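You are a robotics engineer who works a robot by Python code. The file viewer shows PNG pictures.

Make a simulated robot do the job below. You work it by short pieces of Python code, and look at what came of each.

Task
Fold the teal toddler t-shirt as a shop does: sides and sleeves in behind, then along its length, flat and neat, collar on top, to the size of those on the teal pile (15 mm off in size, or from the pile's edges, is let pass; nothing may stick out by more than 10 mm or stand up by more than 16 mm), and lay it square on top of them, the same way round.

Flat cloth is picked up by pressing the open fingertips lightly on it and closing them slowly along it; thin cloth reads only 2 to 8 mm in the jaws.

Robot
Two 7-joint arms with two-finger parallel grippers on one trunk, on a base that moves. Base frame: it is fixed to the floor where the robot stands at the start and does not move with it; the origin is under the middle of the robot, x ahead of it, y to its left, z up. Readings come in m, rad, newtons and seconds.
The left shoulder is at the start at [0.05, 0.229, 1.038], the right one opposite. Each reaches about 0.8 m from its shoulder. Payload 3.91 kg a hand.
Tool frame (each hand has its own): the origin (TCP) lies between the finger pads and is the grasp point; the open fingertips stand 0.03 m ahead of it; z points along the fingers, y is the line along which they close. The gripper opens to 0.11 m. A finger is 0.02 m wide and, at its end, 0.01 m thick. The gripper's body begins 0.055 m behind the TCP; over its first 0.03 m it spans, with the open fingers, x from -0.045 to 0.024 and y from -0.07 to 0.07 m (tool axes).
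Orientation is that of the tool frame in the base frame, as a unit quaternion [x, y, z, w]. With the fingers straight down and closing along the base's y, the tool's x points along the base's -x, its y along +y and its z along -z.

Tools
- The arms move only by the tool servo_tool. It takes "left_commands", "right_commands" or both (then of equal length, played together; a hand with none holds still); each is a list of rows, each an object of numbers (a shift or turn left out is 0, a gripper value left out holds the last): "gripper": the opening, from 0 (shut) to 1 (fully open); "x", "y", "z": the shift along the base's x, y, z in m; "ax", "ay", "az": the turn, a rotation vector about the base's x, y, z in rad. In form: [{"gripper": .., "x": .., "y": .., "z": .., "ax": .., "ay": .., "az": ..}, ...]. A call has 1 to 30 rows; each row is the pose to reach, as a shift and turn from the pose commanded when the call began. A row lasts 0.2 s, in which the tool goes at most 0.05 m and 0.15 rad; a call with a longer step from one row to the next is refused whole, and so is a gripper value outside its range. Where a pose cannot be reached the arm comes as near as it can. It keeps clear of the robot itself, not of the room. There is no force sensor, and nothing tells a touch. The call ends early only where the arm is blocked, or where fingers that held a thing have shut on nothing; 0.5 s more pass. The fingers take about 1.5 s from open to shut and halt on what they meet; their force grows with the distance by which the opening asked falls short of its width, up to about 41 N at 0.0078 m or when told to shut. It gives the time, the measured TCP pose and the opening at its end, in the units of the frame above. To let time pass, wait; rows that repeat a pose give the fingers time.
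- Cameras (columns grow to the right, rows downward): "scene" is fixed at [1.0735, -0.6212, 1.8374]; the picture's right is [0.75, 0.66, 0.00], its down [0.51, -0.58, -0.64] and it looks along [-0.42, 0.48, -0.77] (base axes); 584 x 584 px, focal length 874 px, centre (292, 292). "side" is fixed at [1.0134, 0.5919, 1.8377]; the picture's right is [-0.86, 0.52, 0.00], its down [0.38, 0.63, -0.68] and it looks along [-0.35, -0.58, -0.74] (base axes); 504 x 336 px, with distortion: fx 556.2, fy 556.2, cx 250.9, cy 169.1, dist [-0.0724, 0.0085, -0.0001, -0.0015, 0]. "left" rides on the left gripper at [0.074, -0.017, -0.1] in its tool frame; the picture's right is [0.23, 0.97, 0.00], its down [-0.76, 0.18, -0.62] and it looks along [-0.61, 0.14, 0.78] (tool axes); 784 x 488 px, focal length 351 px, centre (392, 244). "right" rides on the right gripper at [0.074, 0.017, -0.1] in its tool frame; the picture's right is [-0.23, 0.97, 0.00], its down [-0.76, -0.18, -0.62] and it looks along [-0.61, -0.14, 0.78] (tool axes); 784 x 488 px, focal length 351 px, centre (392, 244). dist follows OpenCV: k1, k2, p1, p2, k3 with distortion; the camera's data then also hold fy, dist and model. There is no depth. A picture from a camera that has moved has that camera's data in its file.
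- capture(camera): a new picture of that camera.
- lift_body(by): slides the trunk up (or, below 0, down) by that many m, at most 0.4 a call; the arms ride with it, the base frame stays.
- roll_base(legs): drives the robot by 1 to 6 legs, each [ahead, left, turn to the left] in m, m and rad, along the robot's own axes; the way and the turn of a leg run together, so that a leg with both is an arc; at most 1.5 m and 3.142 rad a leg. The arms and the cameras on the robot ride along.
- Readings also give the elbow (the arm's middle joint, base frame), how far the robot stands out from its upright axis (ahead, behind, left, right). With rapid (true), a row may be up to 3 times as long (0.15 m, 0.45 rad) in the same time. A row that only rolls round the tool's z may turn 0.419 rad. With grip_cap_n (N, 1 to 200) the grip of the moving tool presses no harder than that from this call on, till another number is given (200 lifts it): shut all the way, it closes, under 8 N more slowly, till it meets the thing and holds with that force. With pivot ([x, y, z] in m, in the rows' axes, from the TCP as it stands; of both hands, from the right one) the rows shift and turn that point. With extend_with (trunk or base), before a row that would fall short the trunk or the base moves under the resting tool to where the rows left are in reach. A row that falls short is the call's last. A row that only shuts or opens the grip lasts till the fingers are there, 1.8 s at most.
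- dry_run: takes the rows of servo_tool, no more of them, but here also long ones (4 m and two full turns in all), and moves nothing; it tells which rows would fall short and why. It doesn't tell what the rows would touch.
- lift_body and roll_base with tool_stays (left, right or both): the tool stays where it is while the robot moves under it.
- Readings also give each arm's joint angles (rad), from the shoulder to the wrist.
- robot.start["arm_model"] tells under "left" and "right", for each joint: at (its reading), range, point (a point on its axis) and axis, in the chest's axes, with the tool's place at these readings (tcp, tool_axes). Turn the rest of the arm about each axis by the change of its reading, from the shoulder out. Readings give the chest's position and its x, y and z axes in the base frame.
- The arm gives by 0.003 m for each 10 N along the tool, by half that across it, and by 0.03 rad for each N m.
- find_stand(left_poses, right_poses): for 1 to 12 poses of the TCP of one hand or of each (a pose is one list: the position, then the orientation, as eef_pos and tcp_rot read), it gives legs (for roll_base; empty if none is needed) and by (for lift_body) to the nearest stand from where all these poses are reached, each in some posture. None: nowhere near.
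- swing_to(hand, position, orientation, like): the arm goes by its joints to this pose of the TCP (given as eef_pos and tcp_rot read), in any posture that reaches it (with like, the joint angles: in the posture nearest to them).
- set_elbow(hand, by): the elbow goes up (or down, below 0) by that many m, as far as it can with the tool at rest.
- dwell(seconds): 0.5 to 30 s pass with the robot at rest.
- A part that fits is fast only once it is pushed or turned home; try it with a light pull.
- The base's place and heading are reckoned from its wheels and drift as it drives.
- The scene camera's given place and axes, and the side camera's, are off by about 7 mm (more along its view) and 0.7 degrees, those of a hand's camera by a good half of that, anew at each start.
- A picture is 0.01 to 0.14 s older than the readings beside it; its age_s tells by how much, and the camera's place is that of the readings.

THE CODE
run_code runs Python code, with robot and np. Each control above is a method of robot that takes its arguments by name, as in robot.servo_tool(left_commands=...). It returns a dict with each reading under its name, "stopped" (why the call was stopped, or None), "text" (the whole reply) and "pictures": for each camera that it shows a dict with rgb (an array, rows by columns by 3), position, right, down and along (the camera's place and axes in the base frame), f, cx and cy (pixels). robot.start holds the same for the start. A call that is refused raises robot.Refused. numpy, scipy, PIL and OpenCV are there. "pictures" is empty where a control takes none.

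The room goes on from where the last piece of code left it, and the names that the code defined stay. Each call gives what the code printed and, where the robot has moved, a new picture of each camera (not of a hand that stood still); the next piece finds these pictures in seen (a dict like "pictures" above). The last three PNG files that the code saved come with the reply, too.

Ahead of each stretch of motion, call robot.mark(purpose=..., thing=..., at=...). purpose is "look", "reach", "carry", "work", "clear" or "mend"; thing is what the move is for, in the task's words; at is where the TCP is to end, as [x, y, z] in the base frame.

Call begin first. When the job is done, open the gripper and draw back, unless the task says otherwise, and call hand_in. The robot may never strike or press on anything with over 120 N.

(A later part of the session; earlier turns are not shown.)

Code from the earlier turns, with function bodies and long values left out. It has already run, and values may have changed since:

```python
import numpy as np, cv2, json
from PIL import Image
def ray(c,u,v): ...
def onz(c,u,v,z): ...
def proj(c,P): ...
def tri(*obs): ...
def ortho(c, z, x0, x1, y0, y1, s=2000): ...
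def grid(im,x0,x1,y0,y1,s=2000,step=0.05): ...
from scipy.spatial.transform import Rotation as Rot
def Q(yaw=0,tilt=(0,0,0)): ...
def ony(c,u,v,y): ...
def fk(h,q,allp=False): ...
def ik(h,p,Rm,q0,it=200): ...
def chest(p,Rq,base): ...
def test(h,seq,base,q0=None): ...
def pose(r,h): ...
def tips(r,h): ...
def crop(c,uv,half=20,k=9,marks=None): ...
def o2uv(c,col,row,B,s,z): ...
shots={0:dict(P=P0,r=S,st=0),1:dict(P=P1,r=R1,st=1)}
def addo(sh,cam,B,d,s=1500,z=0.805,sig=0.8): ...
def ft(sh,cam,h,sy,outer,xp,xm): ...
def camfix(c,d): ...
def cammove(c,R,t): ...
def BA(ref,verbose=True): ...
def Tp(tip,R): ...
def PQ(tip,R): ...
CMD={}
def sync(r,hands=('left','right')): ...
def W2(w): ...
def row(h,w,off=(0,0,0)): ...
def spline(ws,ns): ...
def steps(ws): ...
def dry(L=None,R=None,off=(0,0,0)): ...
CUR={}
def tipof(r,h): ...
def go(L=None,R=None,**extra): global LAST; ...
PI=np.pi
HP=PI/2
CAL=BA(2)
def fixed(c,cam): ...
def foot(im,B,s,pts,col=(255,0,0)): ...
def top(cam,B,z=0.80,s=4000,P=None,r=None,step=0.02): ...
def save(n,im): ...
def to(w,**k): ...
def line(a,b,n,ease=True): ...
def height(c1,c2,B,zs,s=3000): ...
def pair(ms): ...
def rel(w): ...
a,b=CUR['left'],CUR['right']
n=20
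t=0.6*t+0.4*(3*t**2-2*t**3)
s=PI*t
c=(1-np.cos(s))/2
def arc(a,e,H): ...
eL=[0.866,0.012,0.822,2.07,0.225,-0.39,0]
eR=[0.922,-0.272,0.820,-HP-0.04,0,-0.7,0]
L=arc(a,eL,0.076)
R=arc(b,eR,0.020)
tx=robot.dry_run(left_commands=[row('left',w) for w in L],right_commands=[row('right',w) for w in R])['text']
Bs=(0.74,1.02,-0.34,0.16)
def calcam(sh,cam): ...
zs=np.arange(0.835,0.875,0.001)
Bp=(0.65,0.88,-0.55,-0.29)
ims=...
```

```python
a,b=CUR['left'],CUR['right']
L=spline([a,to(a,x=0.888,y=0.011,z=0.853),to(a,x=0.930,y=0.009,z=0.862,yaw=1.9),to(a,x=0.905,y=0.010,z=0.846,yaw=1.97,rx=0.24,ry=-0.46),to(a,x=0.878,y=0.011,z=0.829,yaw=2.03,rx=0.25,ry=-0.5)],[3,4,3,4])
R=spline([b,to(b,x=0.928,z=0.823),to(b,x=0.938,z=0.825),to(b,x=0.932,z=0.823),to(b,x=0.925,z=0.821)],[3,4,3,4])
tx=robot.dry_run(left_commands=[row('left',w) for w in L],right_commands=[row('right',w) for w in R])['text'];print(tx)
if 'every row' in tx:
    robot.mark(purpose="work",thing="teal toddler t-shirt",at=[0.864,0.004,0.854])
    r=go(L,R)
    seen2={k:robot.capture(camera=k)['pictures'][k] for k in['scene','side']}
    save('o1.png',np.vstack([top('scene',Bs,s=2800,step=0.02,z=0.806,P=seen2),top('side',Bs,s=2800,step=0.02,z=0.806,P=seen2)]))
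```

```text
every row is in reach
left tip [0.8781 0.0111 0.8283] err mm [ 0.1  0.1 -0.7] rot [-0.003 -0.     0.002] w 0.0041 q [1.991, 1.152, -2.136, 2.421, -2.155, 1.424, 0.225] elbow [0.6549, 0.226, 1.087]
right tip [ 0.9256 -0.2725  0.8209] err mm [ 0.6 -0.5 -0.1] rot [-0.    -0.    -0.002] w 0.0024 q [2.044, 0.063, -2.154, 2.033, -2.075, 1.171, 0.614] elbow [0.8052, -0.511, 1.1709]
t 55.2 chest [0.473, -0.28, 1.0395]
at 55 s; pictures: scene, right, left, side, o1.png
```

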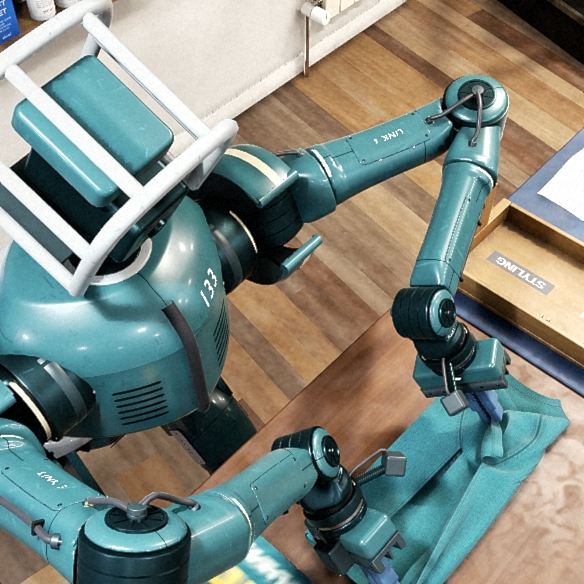

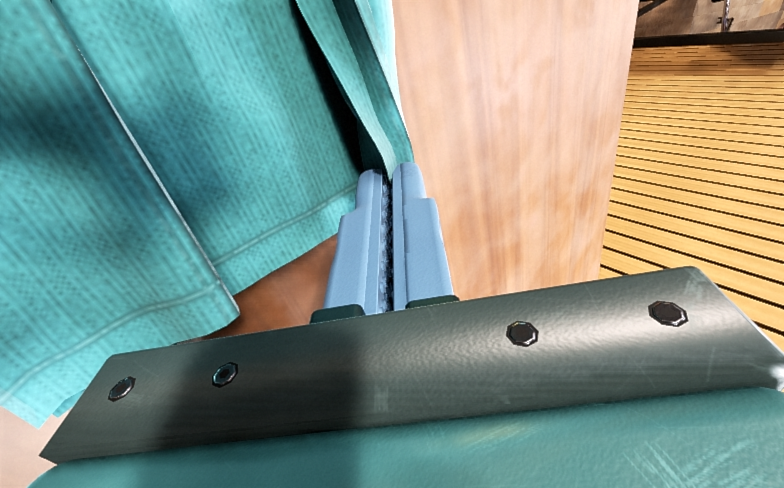

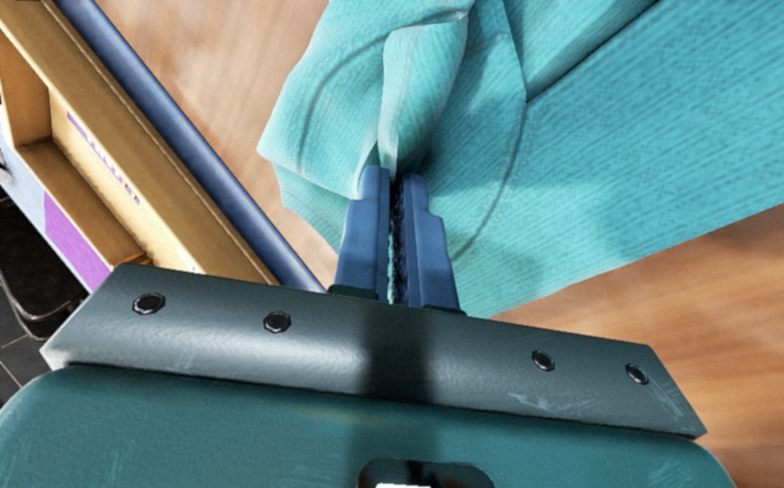

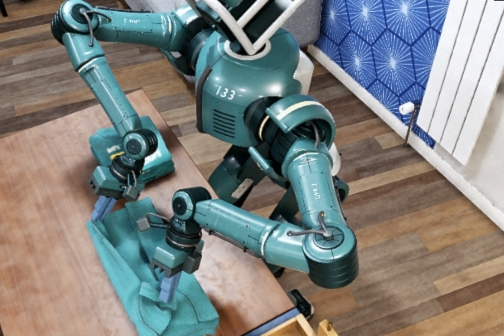

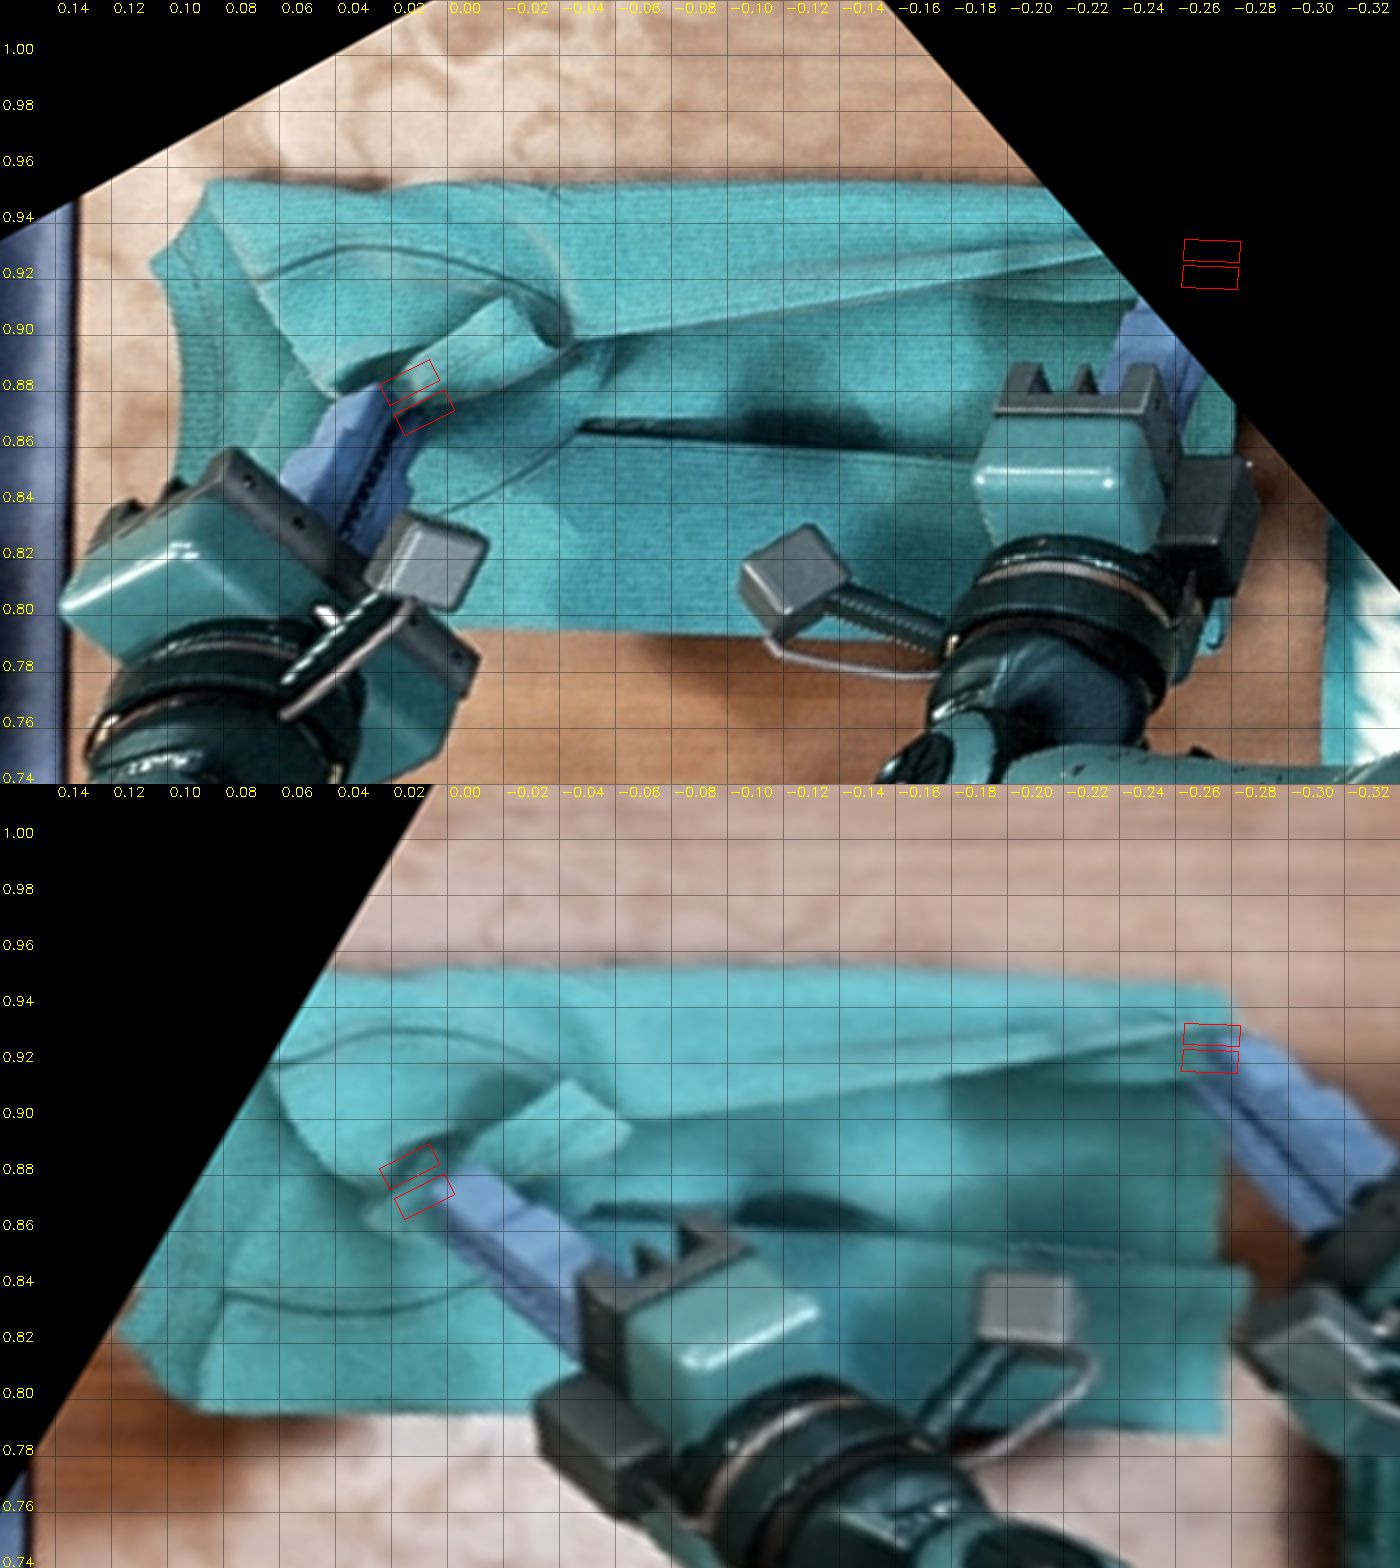

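```python
a,b=CUR['left'],CUR['right']
L=spline([a,to(a,x=0.869,y=0.009,z=0.826,rx=0.2,ry=-0.4),to(a,x=0.860,y=0.005,z=0.826,rx=0.14,ry=-0.28,g=0.02),to(a,x=0.825,y=-0.008,z=0.826,rx=0.06,ry=-0.12,g=0.022),to(a,x=0.825,y=0.005,z=0.865,rx=0.02,ry=-0.05,g=0.03),to(a,x=0.86,y=0.07,z=0.92,rx=0,ry=0,yaw=2.3,g=0.036)],[2,3,4,3,5])
R=spline([b,to(b,x=0.922,z=0.821,ry=-0.6),to(b,x=0.914,z=0.822,ry=-0.42,g=0.02),to(b,x=0.880,z=0.821,ry=-0.2,g=0.022),to(b,x=0.865,z=0.865,ry=-0.1,g=0.03),to(b,x=0.82,y=-0.25,z=0.92,ry=0,yaw=-1.3,g=0.036)],[2,3,4,3,5])
tx=robot.dry_run(left_commands=[row('left',w) for w in L],right_commands=[row('right',w) for w in R])['text'];print(tx)
if 'every row' in tx:
    robot.mark(purpose="clear",thing="teal toddler t-shirt",at=[0.86,0.07,0.95])
    r=go(L,R)
    seen2={k:robot.capture(camera=k)['pictures'][k] for k in['scene','side']}
    save('o1.png',np.vstack([top('scene',Bs,s=2800,step=0.02,z=0.806,P=seen2),top('side',Bs,s=2800,step=0.02,z=0.806,P=seen2)]))
```

```text
every row is in reach
left tip [0.86   0.0697 0.9197] err mm [ 0.  -0.2 -0.3] rot [-0.002  0.001  0.006] w 0.0359 q [2.189, 1.269, -1.948, 1.96, -1.323, 1.702, -0.164] elbow [0.6162, 0.2402, 1.0951]
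right tip [ 0.8201 -0.2507  0.9197] err mm [ 0.1 -0.7 -0.3] rot [ 0. -0.  0.] w 0.036 q [2.065, 0.192, -1.733, 1.82, -1.11, 1.403, -0.291] elbow [0.7961, -0.5481, 1.1809]
t 59.3 chest [0.4728, -0.28, 1.0376]
at 59 s; pictures: scene, right, left, side, o1.png
```

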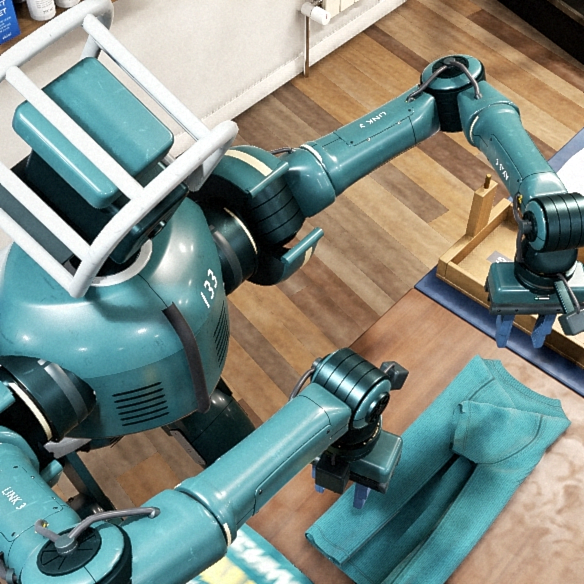

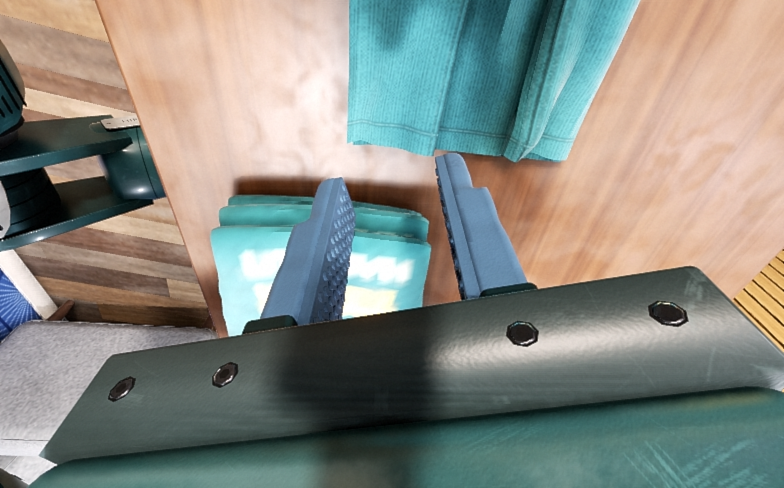

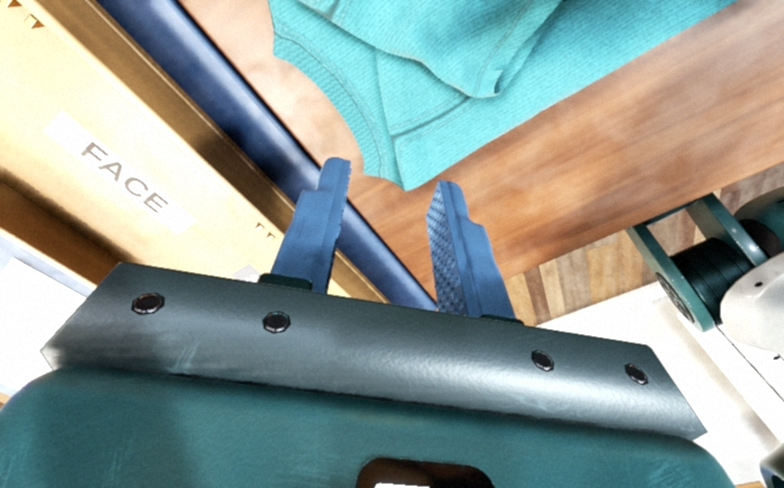

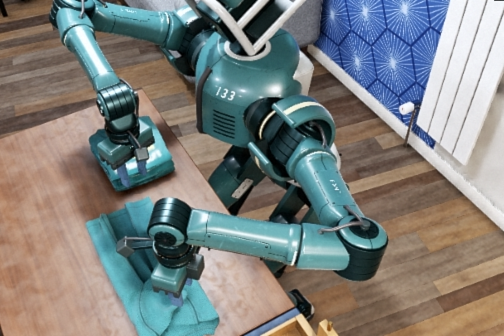

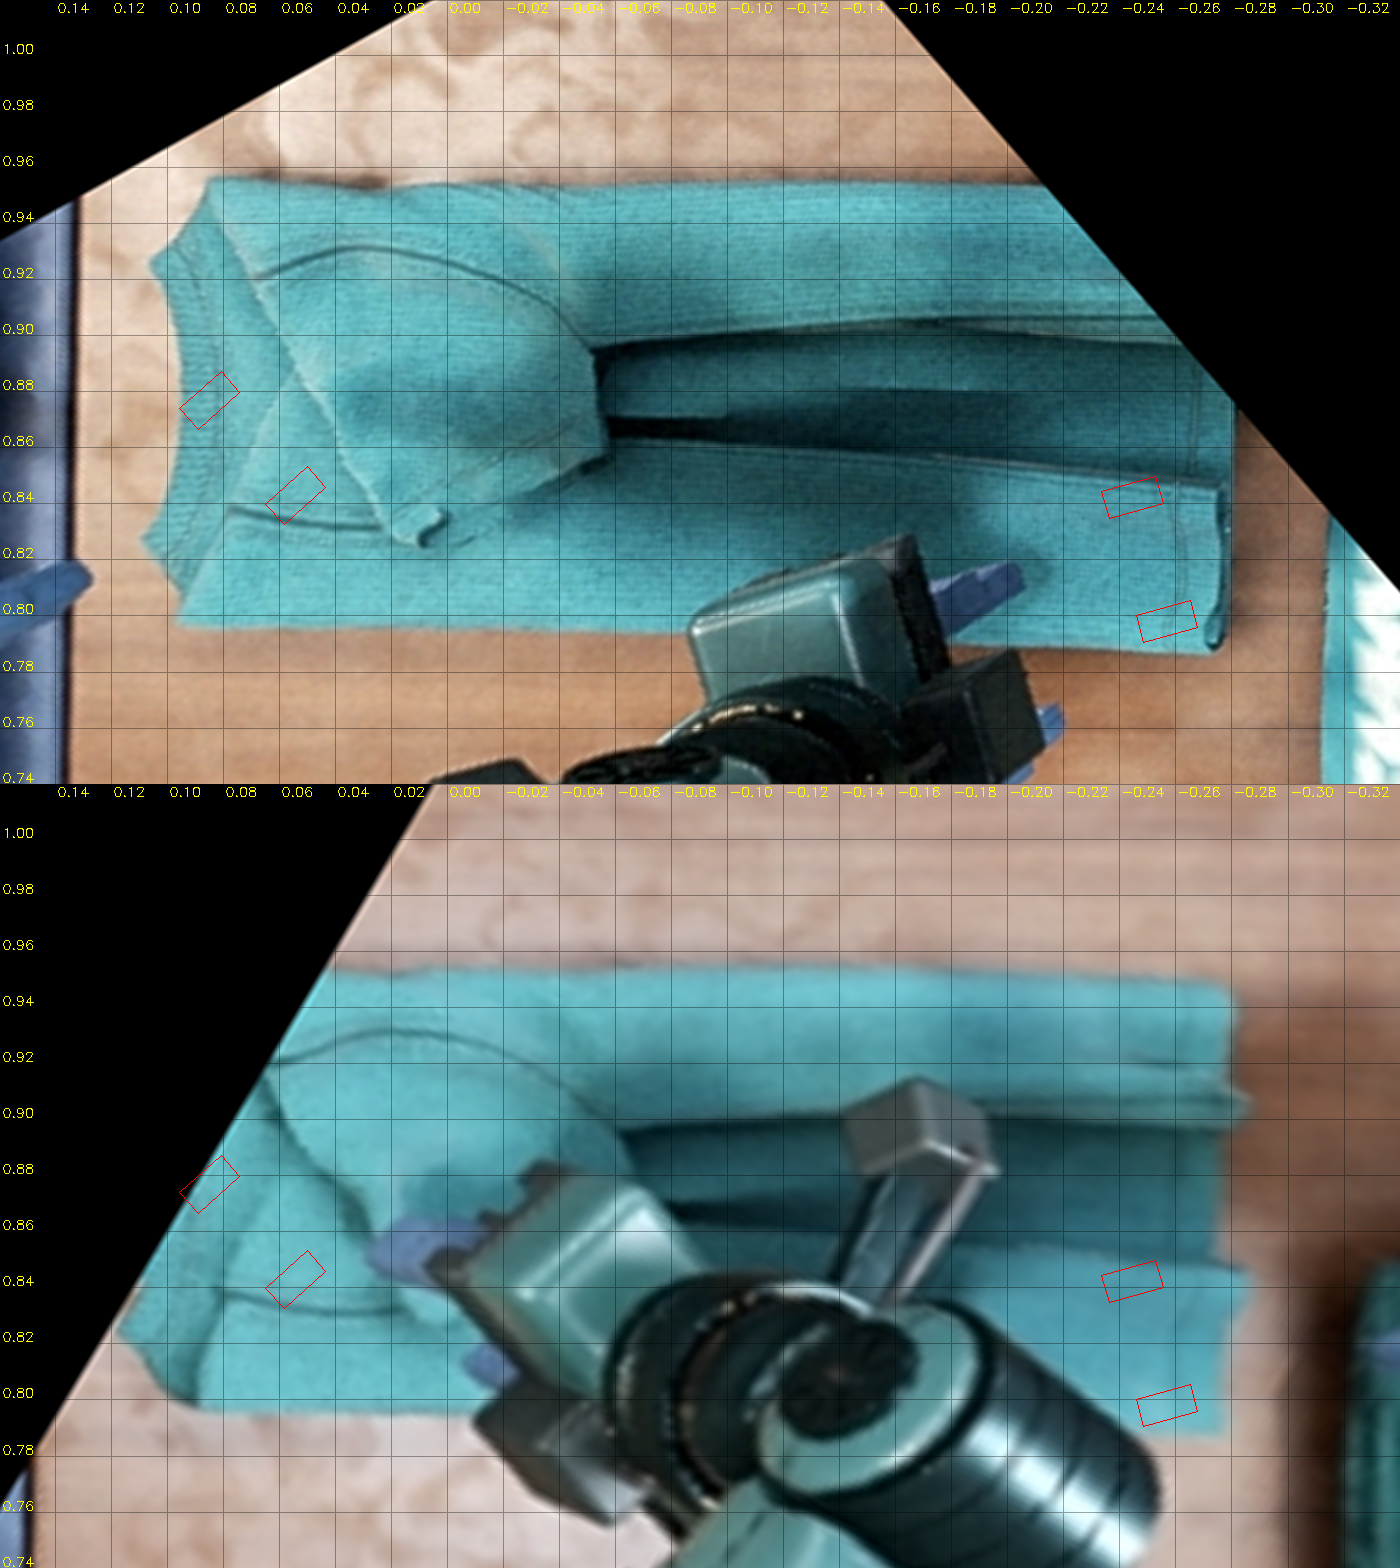

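```python
P9=dict(seen);R9=LAST
def emu(ws,h,base):
    c0=np.array(LAST['chest position']); th0=np.arctan2(LAST['chest axes'][0][1],LAST['chest axes'][0][0])
    Rz=Rot.from_rotvec([0,0,th0-base[2]]); out=[]
    for w in ws:
        p,R=W2(w); p2=Rz.apply(p-[base[0],base[1],0])+[c0[0],c0[1],0]-[0,0,base[3] if len(base)>3 else 0]
        d=p2-CMD[h][0]; a=(Rz*R*CMD[h][1].inv()).as_rotvec()
        out.append(dict(gripper=float(w[6]/0.11),x=float(d[0]),y=float(d[1]),z=float(d[2]),ax=float(a[0]),ay=float(a[1]),az=float(a[2])))
    return out
def dryb(L,R,base):
    try: return robot.dry_run(left_commands=emu(L,'left',base),right_commands=emu(R,'right',base))['text']
    except robot.Refused as e: return 'refused '+str(e)
sp=0.1
def two(y,z,t,xl=0.932,xr=0.806,g=0.03): return [xl,y,z,PI-0.03,t,sp,g],[xr,y,z,-0.03,t,-sp,g]
seq=[two(-0.2,0.92,0,xl=0.97,xr=0.78),two(-0.266,0.85,0),two(-0.266,0.803,0),two(-0.2,0.90,0),two(-0.09,0.94,-0.2),two(0.0,0.89,-0.4),two(0.057,0.83,-0.5),two(0.10,0.83,-0.15),two(0.05,0.9,0),two(-0.08,0.85,0),two(-0.08,0.803,0)]
L=[s[0] for s in seq];R=[s[1] for s in seq]
print(robot.find_stand(left_poses=[list(W2(w)[0])+list(W2(w)[1].as_quat()) for w in L[1:]],right_poses=[list(W2(w)[0])+list(W2(w)[1].as_quat()) for w in R[1:]])['text'])
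for base in[(0.4725,-0.28,0),(0.47,-0.16,0),(0.40,-0.12,0),(0.40,-0.05,0),(0.40,-0.05,-0.25),(0.40,0.0,-0.4),(0.44,-0.12,-0.2)]:
    print(base,dryb(L,R,base))
```

```text
legs: None
by: None
(0.4725, -0.28, 0) right hand would fall short: row 5, 6, 7, 8, 9, 10 (row 5: joint 2 at its end (1 is at the shoulder); short by 0.016 m and 0.017 rad; another posture of the arm reaches the last pose; with extend_with the robot looks for a place from which the rows are in reach)
(0.47, -0.16, 0) right hand would fall short: row 6, 7, 8, 9 (row 6: joint 2 at its end (1 is at the shoulder); short by 0.026 m and 0.052 rad; another posture of the arm reaches the last pose; with extend_with the robot looks for a place from which the rows are in reach)
(0.4, -0.12, 0) left hand would fall short: row 1, 2, 3, 4 (row 1: joint 2 at its end (1 is at the shoulder); short by 0.025 m and 0.052 rad; another posture of the arm reaches the last pose; with extend_with the robot looks for a place from which the rows are in reach)
right hand would fall short: row 7, 8, 9 (row 7: joint 2, 6 at its end (1 is at the shoulder); short by 0.082 m and 0.105 rad; another posture of the arm reaches the last pose; with extend_with the robot looks for a place from which the rows are in reach)
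(0.4, -0.05, 0) left hand would fall short: row 1, 2, 3, 4 (row 1: joint 2 at its end (1 is at the shoulder); short by 0.073 m and 0.105 rad; another posture of the arm reaches the last pose; with extend_with the robot looks for a place from which the rows are in reach)
right hand would fall short: row 7 (row 7: joint 2, 6 at its end (1 is at the shoulder); short by 0.005 m and 0.0 rad; another posture of the arm reaches the last pose; with extend_with the robot looks for a place from which the rows are in reach)
(0.4, -0.05, -0.25) left hand would fall short: row 2, 3 (row 2: the arm is stretched; short by 0.081 m and 0.0 rad; another posture of the arm reaches the last pose; with extend_with the robot looks for a place from which the rows are in reach)
right hand would fall short: row 6, 7, 8, 9 (row 6: joint 2 at its end (1 is at the shoulder); short by 0.011 m and 0.017 rad; another posture of the arm reaches the last pose; with extend_with the robot looks for a place from which the rows are in reach)
(0.4, 0.0, -0.4) left hand would fall short: row 2, 3 (row 2: the arm is stretched; short by 0.058 m and 0.0 rad; another posture of the arm reaches the last pose; with extend_with the robot looks for a place from which the rows are in reach)
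right hand would fall short: row 6, 7, 8, 9 (row 6: joint 2 at its end (1 is at the shoulder); short by 0.013 m and 0.017 rad; another posture of the arm reaches the last pose; with extend_with the robot looks for a place from which the rows are in reach)
(0.44, -0.12, -0.2) right hand would fall short: row 6, 7, 8, 9 (row 6: joint 2 at its end (1 is at the shoulder); short by 0.047 m and 0.087 rad; another posture of the arm reaches the last pose; with extend_with the robot looks for a place from which the rows are in reach)
at 59 s; pictures: scene, side
```

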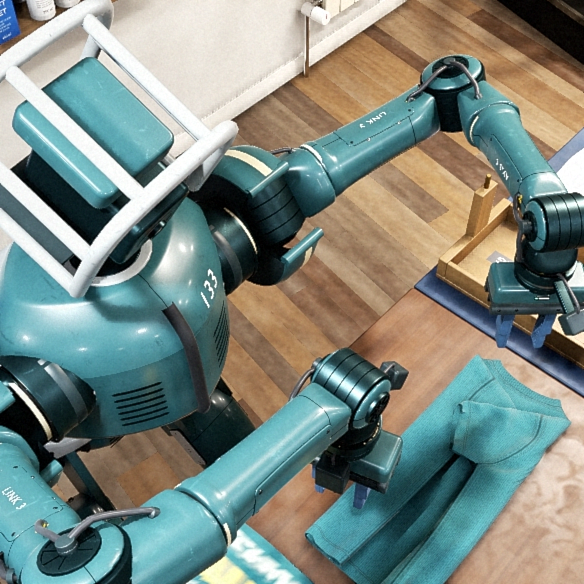

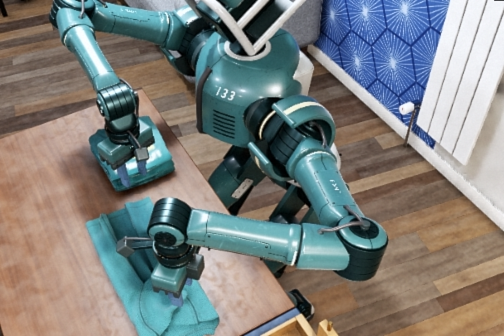

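```python
save('o1.png',top('right',(0.76,0.98,-0.34,-0.14),z=0.808,s=4000,P=P9,r=R9))
save('o2.png',top('left',(0.76,0.98,-0.06,0.16),z=0.802,s=4000,P=P9,r=R9))
def segd(a,b,c,d):
    s=np.linspace(0,1,25)[:,None]; A=a+s*(b-a);Bq=c+s*(d-c); return np.min(np.linalg.norm(A[:,None]-Bq[None],axis=2))
def caps(h,q,base):
    T,A,pts,axs=fk(h,q,True); Rb=Rot.from_rotvec([0,0,base[2]]); f=lambda p:Rb.apply(p)+[base[0],base[1],1.0386]
    tl=lambda v:f(T+A@np.array(v))
    return dict(upper=(f(pts[1]),f(pts[3]),0.055),fore=(f(pts[3]),f(pts[5]),0.04),wrist=(f(pts[5]-0.02*axs[5]),f(pts[5]+0.02*axs[5]),0.045),neck=(f(pts[5]),tl([0,0,-0.11]),0.04),body=(tl([-0.01,-0.04,-0.08]),tl([-0.01,0.04,-0.08]),0.037),cam=(tl([0.04,0,-0.13]),tl([0.078,0,-0.11]),0.025))
def clear(ql,qr,base):
    a,b=caps('left',ql,base),caps('right',qr,base)
    return min((round(segd(u[0],u[1],v[0],v[1])-u[2]-v[2],3),i,j) for i,u in a.items() for j,v in b.items())
def sim(L,R,base,ql=None,qr=None):
    ql=np.array(LAST['left_joint angles'] if ql is None else ql);qr=np.array(LAST['right_joint angles'] if qr is None else qr)
    for wl,wr in zip(L,R):
        ql,el=ik('left',*chest(*W2(wl),(*base[:3],1.0386)),ql);qr,er=ik('right',*chest(*W2(wr),(*base[:3],1.0386)),qr)
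        print(np.round(wl[:3],3),'err %.3f %.3f'%(el,er),clear(ql,qr,base),ql.round(2),qr.round(2))
    return ql,qr
def two(y,z,tl=0,tr=0,xl=0.932,xr=0.803,g=0.03,sp=0.1): return [xl,y,z,PI-0.03,tl,sp,g],[xr,y,z,-0.03,tr,-sp,g]
s1=[two(-0.2,0.92,xl=0.97,xr=0.78),two(-0.266,0.85),two(-0.266,0.803),two(-0.2,0.88),two(-0.12,0.925,-0.15,0)]
s2=[two(-0.12,0.925,-0.15,0),two(-0.04,0.91,-0.4,-0.15),two(0.057,0.83,-0.6,-0.35),two(0.10,0.83,-0.3,-0.1),two(0.05,0.9,-0.1),two(-0.08,0.85),two(-0.08,0.803)]
b1=(0.4725,-0.28,0);b2=(0.39,-0.05,0)
q=sim(*zip(*s1),b1);print(dryb(*zip(*s1),b1))
sim(*zip(*s2),b2,*q);print(dryb(*zip(*s2),b2))
print(dryb(*zip(*s2[:1]),(0.39,-0.25,0)))
```

```text
[ 0.97 -0.2   0.92] err 0.000 0.000 (np.float64(0.076), 'fore', 'wrist') [ 2.    0.32 -1.92  1.34 -1.04  1.54  0.89] [ 1.99  0.02 -1.58  1.84 -1.27  1.49 -1.31]
[ 0.932 -0.266  0.85 ] err 0.000 0.000 (np.float64(0.046), 'wrist', 'wrist') [ 1.92  0.2  -1.96  1.45 -1.09  1.36  1.09] [ 1.88  0.22 -1.74  2.03 -1.44  1.38 -1.34]
[ 0.932 -0.266  0.803] err 0.000 0.000 (np.float64(0.046), 'wrist', 'wrist') [ 1.84  0.18 -2.    1.45 -1.15  1.28  1.1 ] [ 1.8   0.2  -1.83  2.03 -1.56  1.31 -1.3 ]
[ 0.932 -0.2    0.88 ] err 0.000 0.000 (np.float64(0.042), 'fore', 'wrist') [ 2.    0.39 -1.97  1.57 -1.08  1.41  1.01] [ 1.91  0.02 -1.66  1.81 -1.36  1.43 -1.34]
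[ 0.932 -0.12   0.925] err 0.000 0.000 (np.float64(0.047), 'fore', 'wrist') [ 2.06  0.69 -1.93  1.64 -1.03  1.47  0.83] [ 1.97 -0.23 -1.58  1.47 -1.28  1.53 -1.42]
every row is in reach
[ 0.932 -0.12   0.925] err 0.000 0.000 (np.float64(0.046), 'fore', 'wrist') [ 1.87 -0.15 -1.86  0.69 -0.95  1.56  0.77] [ 1.93  0.5  -1.64  1.89 -1.34  1.56 -1.74]
[ 0.932 -0.04   0.91 ] err 0.000 0.000 (np.float64(0.055), 'wrist', 'wrist') [ 1.84  0.29 -1.8   1.14 -0.92  1.33  0.73] [ 1.93  0.14 -1.69  1.64 -1.34  1.63 -1.64]
[0.932 0.057 0.83 ] err 0.000 0.000 (np.float64(0.041), 'fore', 'wrist') [ 1.64  0.62 -1.77  1.28 -0.89  1.18  0.46] [ 1.79 -0.34 -1.84  1.14 -1.39  1.69 -1.68]
[0.932 0.1   0.83 ] err 0.000 0.000 (np.float64(0.038), 'fore', 'wrist') [ 1.76  0.57 -1.9   1.28 -1.04  1.31  0.56] [ 1.76 -0.29 -1.76  1.2  -1.42  1.5  -1.65]
[0.932 0.05  0.9  ] err 0.000 0.000 (np.float64(0.031), 'fore', 'wrist') [ 1.91  0.34 -1.91  1.17 -1.05  1.5   0.72] [ 1.87 -0.04 -1.65  1.46 -1.36  1.51 -1.62]
[ 0.932 -0.08   0.85 ] err 0.000 0.000 (np.float64(0.024), 'fore', 'wrist') [ 1.79 -0.1  -1.94  0.81 -1.07  1.51  0.8 ] [ 1.82  0.37 -1.75  1.86 -1.47  1.42 -1.64]
[ 0.932 -0.08   0.803] err 0.000 0.000 (np.float64(0.026), 'fore', 'wrist') [ 1.71 -0.1  -1.97  0.82 -1.1   1.44  0.81] [ 1.74  0.36 -1.81  1.87 -1.57  1.34 -1.61]
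every row is in reach
every row is in reach
at 59 s; pictures: scene, side, o1.png, o2.png
```

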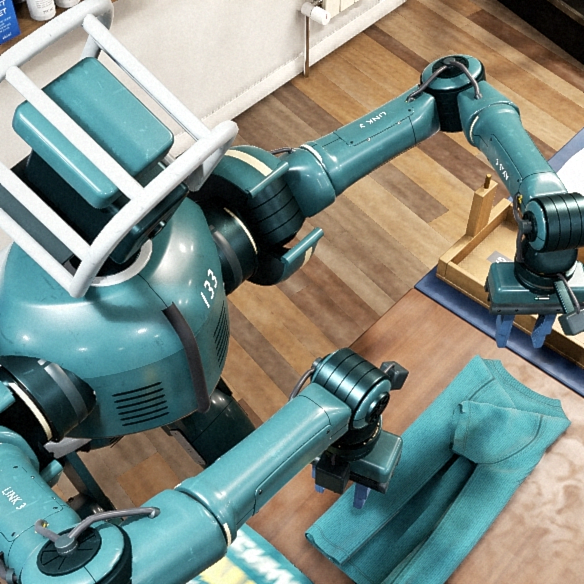

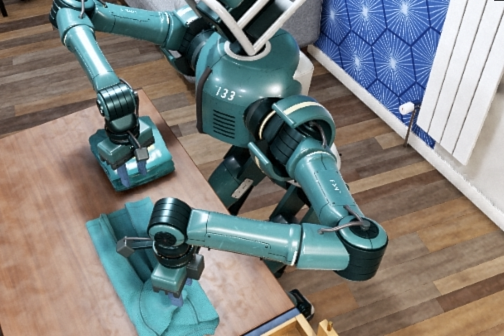

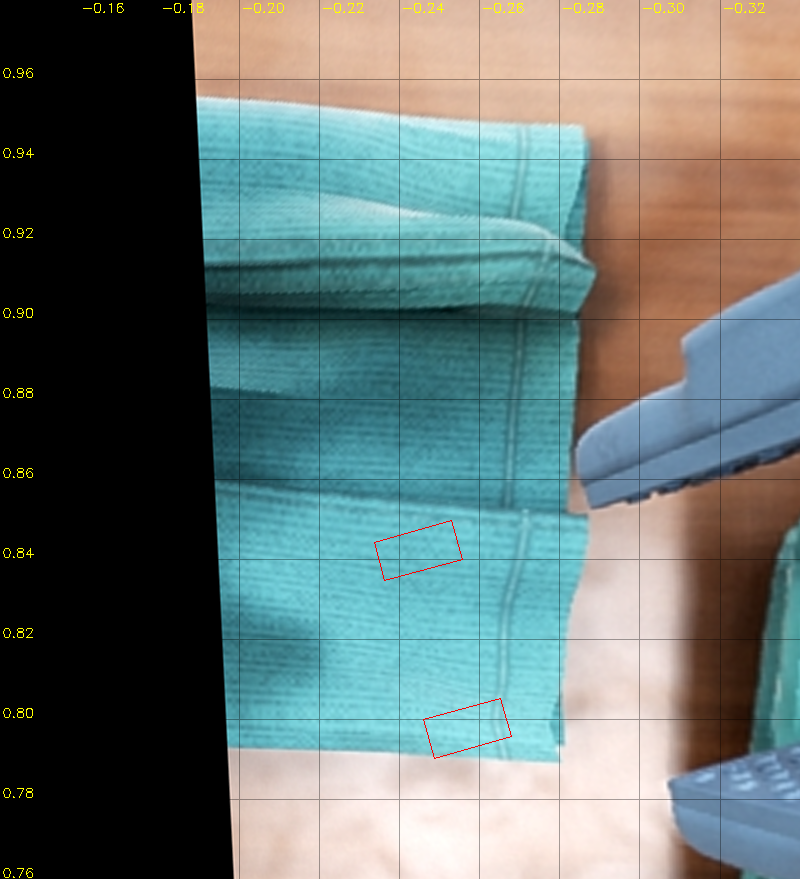

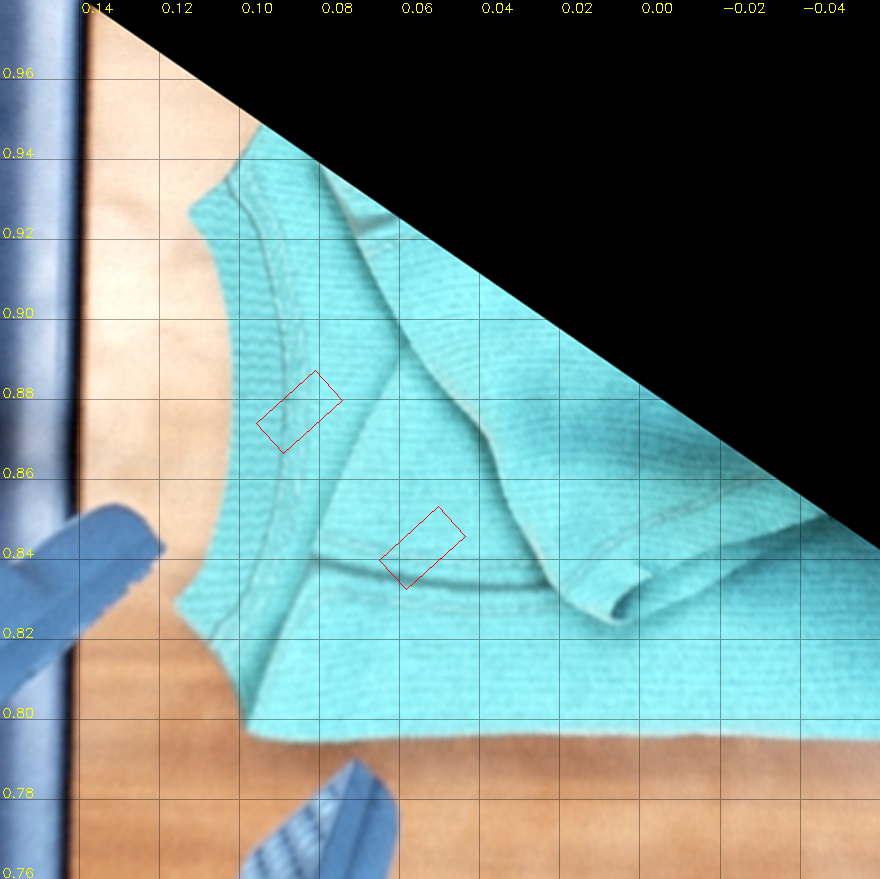

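```python
a,b=CUR['left'],CUR['right']
hl,hr=two(-0.266,0.838,xl=0.930,xr=0.804); hl[1]=-0.268; hr[1]=-0.265
L=spline([a,[0.945,-0.09,0.90,2.85,0,0.06,0.032],[0.938,-0.24,0.862,PI-0.05,0,0.1,0.03],hl],[7,6,4])
R=spline([b,[0.805,-0.26,0.89,-0.5,0,-0.06,0.032],[0.802,-0.264,0.856,-0.05,0,-0.1,0.03],hr],[7,6,4])
print(steps([a,*L]),steps([b,*R]))
_=sim(L[1::3],R[1::3],b1)
tx=robot.dry_run(left_commands=[row('left',w) for w in L],right_commands=[row('right',w) for w in R])['text'];print(tx)
if 'every row' in tx:
    robot.mark(purpose="reach",thing="teal toddler t-shirt",at=[0.933,-0.268,0.833])
    r=go(L,R)
```

```text
(np.float64(0.03034266807681405), 0.09734045330712723) (np.float64(0.0061109292542895766), 0.13312645011978672)
[0.897 0.026 0.917] err 0.000 0.000 (np.float64(0.148), 'body', 'cam') [ 2.13  1.07 -1.96  1.85 -1.28  1.62  0.08] [ 2.03  0.2  -1.71  1.86 -1.16  1.41 -0.5 ]
[ 0.936 -0.043  0.908] err 0.000 0.000 (np.float64(0.103), 'body', 'body') [ 2.06  0.81 -1.96  1.7  -1.21  1.54  0.4 ] [ 1.99  0.21 -1.7   1.93 -1.24  1.41 -0.79]
[ 0.945 -0.116  0.895] err 0.000 0.000 (np.float64(0.061), 'body', 'body') [ 2.01  0.61 -1.95  1.63 -1.16  1.49  0.68] [ 1.96  0.22 -1.7   1.97 -1.3   1.4  -1.03]
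[ 0.941 -0.202  0.876] err 0.000 0.000 (np.float64(0.057), 'body', 'body') [ 1.96  0.38 -1.94  1.53 -1.11  1.43  0.94] [ 1.92  0.22 -1.72  2.01 -1.38  1.38 -1.25]
[ 0.936 -0.25   0.856] err 0.000 0.000 (np.float64(0.051), 'wrist', 'wrist') [ 1.92  0.24 -1.94  1.46 -1.1   1.39  1.05] [ 1.89  0.22 -1.75  2.03 -1.43  1.36 -1.32]
[ 0.93  -0.268  0.838] err 0.000 0.000 (np.float64(0.043), 'wrist', 'wrist') [ 1.89  0.2  -1.95  1.46 -1.12  1.35  1.1 ] [ 1.87  0.21 -1.77  2.03 -1.46  1.35 -1.33]
every row is in reach
left tip [ 0.9296 -0.2676  0.8375] err mm [-0.4  0.2 -0.6] rot [ 0.005 -0.    -0.002] w 0.0299 q [1.895, 0.188, -1.962, 1.457, -1.114, 1.344, 1.101] elbow [0.8169, -0.0102, 1.1298]
right tip [ 0.8043 -0.2652  0.8382] err mm [ 0.2 -0.2  0.1] rot [ 0.    -0.002 -0.   ] w 0.0301 q [1.876, 0.216, -1.778, 2.032, -1.461, 1.337, -1.328] elbow [0.8179, -0.555, 1.1279]
t 63.0 chest [0.4731, -0.28, 1.0395]
at 63 s; pictures: scene, right, left, side
```

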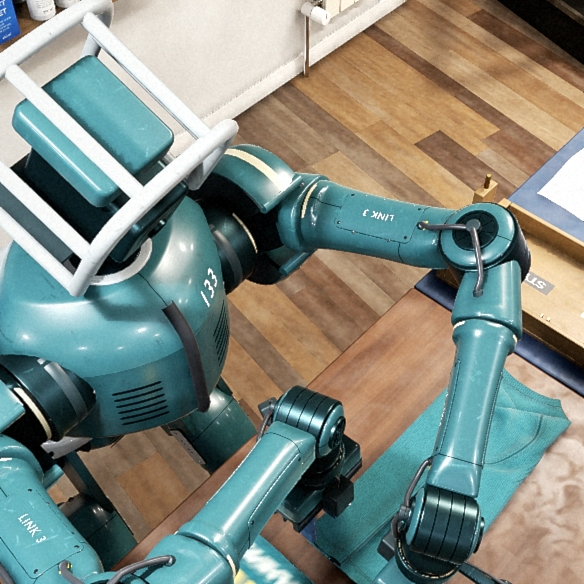

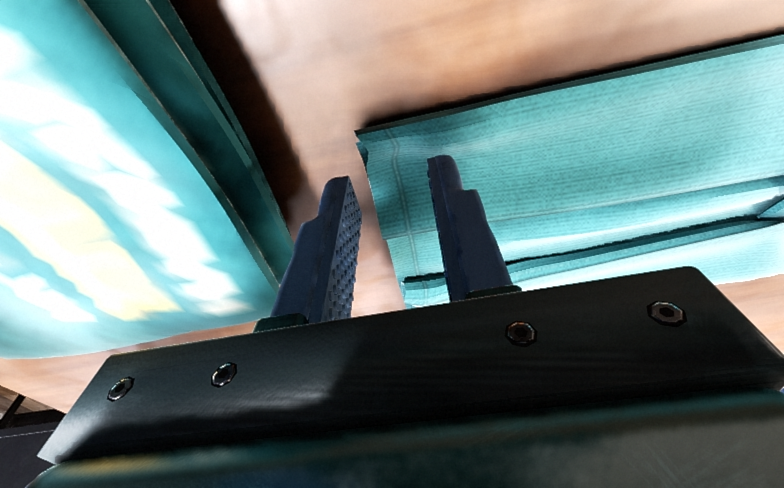

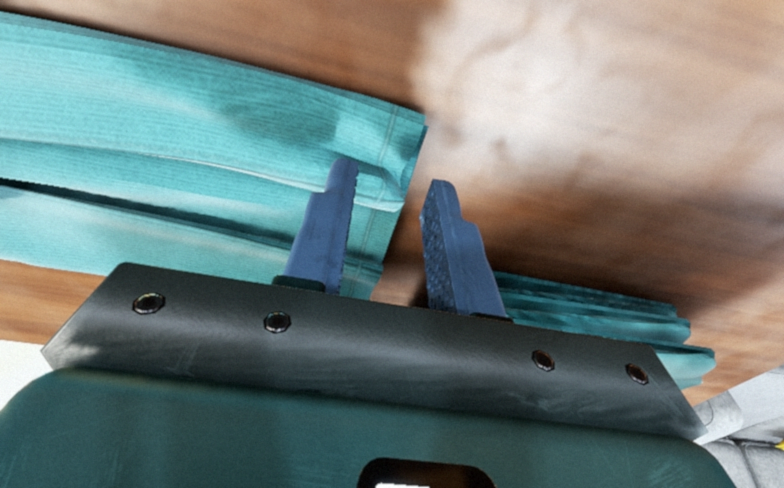

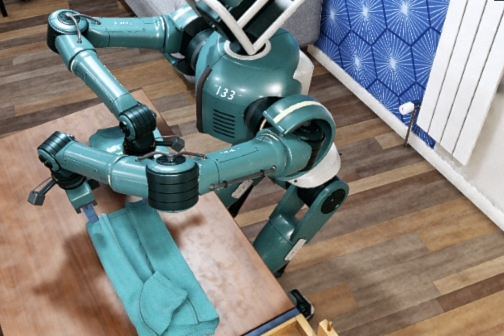

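```python
P10=dict(seen);R10=LAST
save('o1.png',np.hstack([top('left',(0.86,0.98,-0.32,-0.18),z=0.806,s=5000),top('right',(0.76,0.88,-0.32,-0.18),z=0.809,s=5000)]))
```

```text
at 63 s; pictures: o1.png
```

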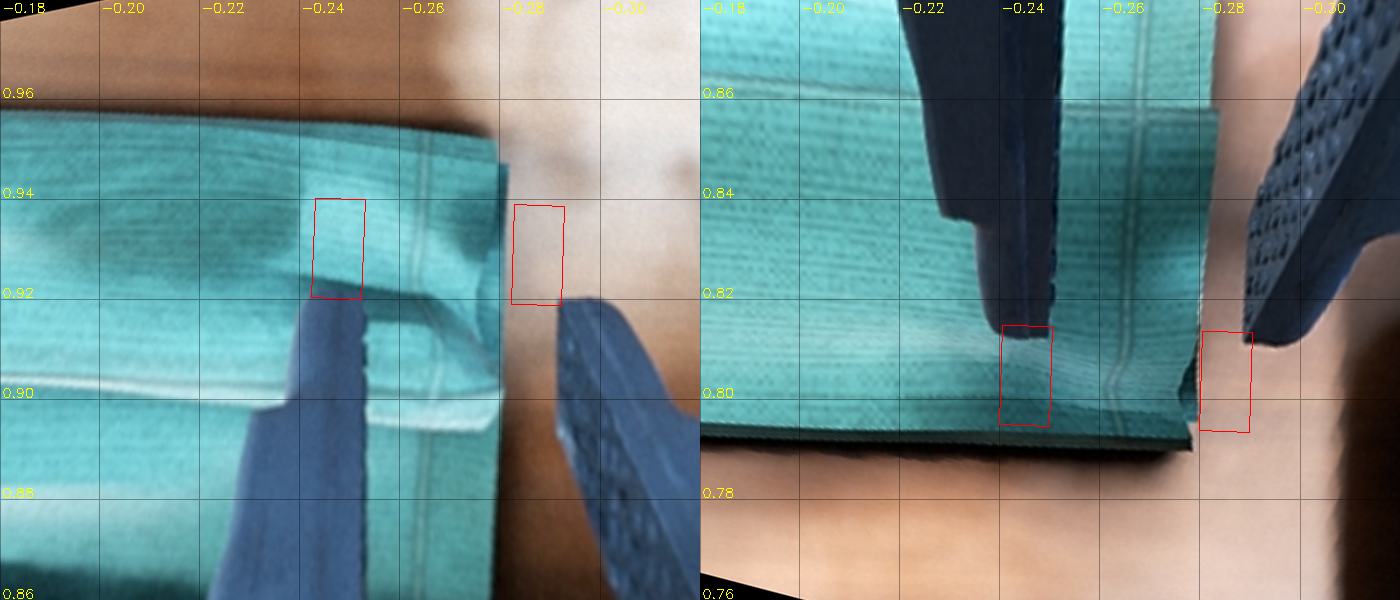

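```python
a,b=CUR['left'],CUR['right']
L=spline([a,to(a,x=0.933,y=-0.2595,z=0.82),to(a,x=0.933,y=-0.259,z=0.7985)],[3,4])
R=spline([b,to(b,x=0.805,y=-0.259,z=0.823),to(b,x=0.805,y=-0.2585,z=0.8025)],[3,4])
robot.mark(purpose="reach",thing="teal toddler t-shirt",at=[0.936,-0.259,0.829])
r=go(L,R)
```

```text
left tip [ 0.9331 -0.2594  0.8006] err mm [ 0.  -0.5  2.1] rot [ 0.003 -0.004 -0.002] w 0.0299 q [1.833, 0.199, -2.0, 1.463, -1.166, 1.283, 1.093] elbow [0.821, -0.007, 1.111]
right tip [ 0.8054 -0.2587  0.8038] err mm [ 0.3 -0.3  1.2] rot [ 0.002 -0.004  0.   ] w 0.0303 q [1.815, 0.18, -1.84, 2.011, -1.546, 1.292, -1.3] elbow [0.8238, -0.5438, 1.1091]
t 64.7 chest [0.4722, -0.2801, 1.0398]
at 65 s; pictures: scene, right, left, side
```

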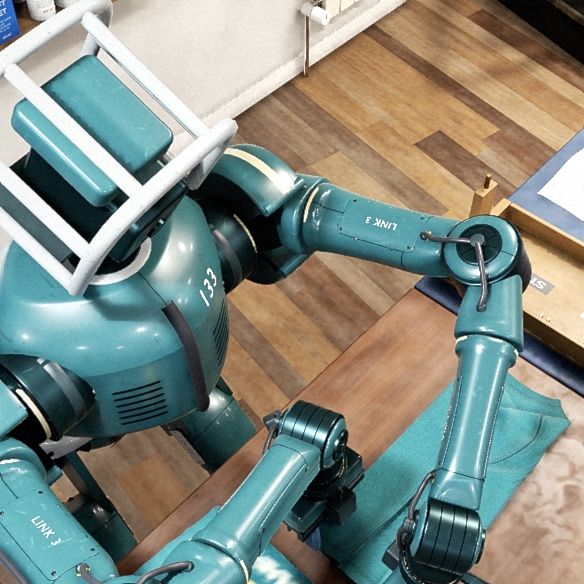

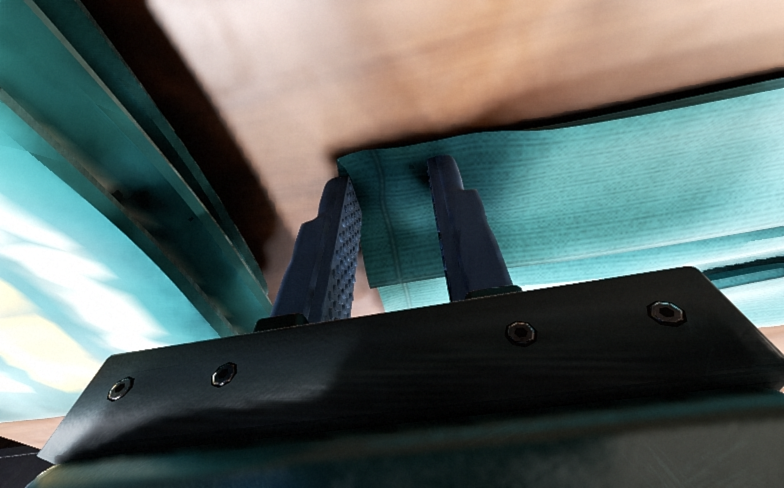

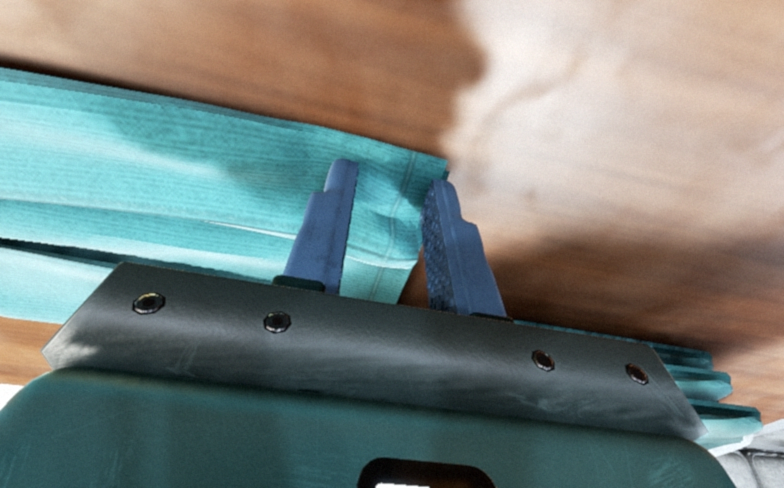

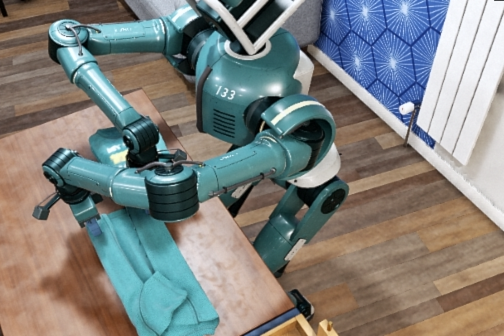

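```python
a,b=CUR['left'],to(CUR['right'],z=0.802)
robot.mark(purpose="reach",thing="teal toddler t-shirt",at=[0.936,-0.259,0.829])
r=go(line(a,to(a,g=0),8,False),line(b,to(b,g=0),8,False))
seen2={k:robot.capture(camera=k)['pictures'][k] for k in['scene','side']}
save('o1.png',np.vstack([top('scene',Bs,s=2800,step=0.02,z=0.804,P=seen2),top('side',Bs,s=2800,step=0.02,z=0.804,P=seen2)]))
```

```text
left tip [ 0.9335 -0.2591  0.8001] err mm [ 0.4 -0.1  1.6] rot [-0.001 -0.004 -0.002] w 0.002 q [1.831, 0.202, -1.998, 1.464, -1.169, 1.279, 1.091] elbow [0.821, -0.0059, 1.111]
right tip [ 0.8056 -0.2582  0.8042] err mm [0.4 0.2 2.1] rot [ 0.002 -0.006  0.006] w 0.006 q [1.815, 0.178, -1.838, 2.011, -1.546, 1.292, -1.304] elbow [0.8238, -0.5438, 1.1091]
t 68.1 chest [0.4724, -0.28, 1.0395]
at 68 s; pictures: scene, right, left, side, o1.png
```

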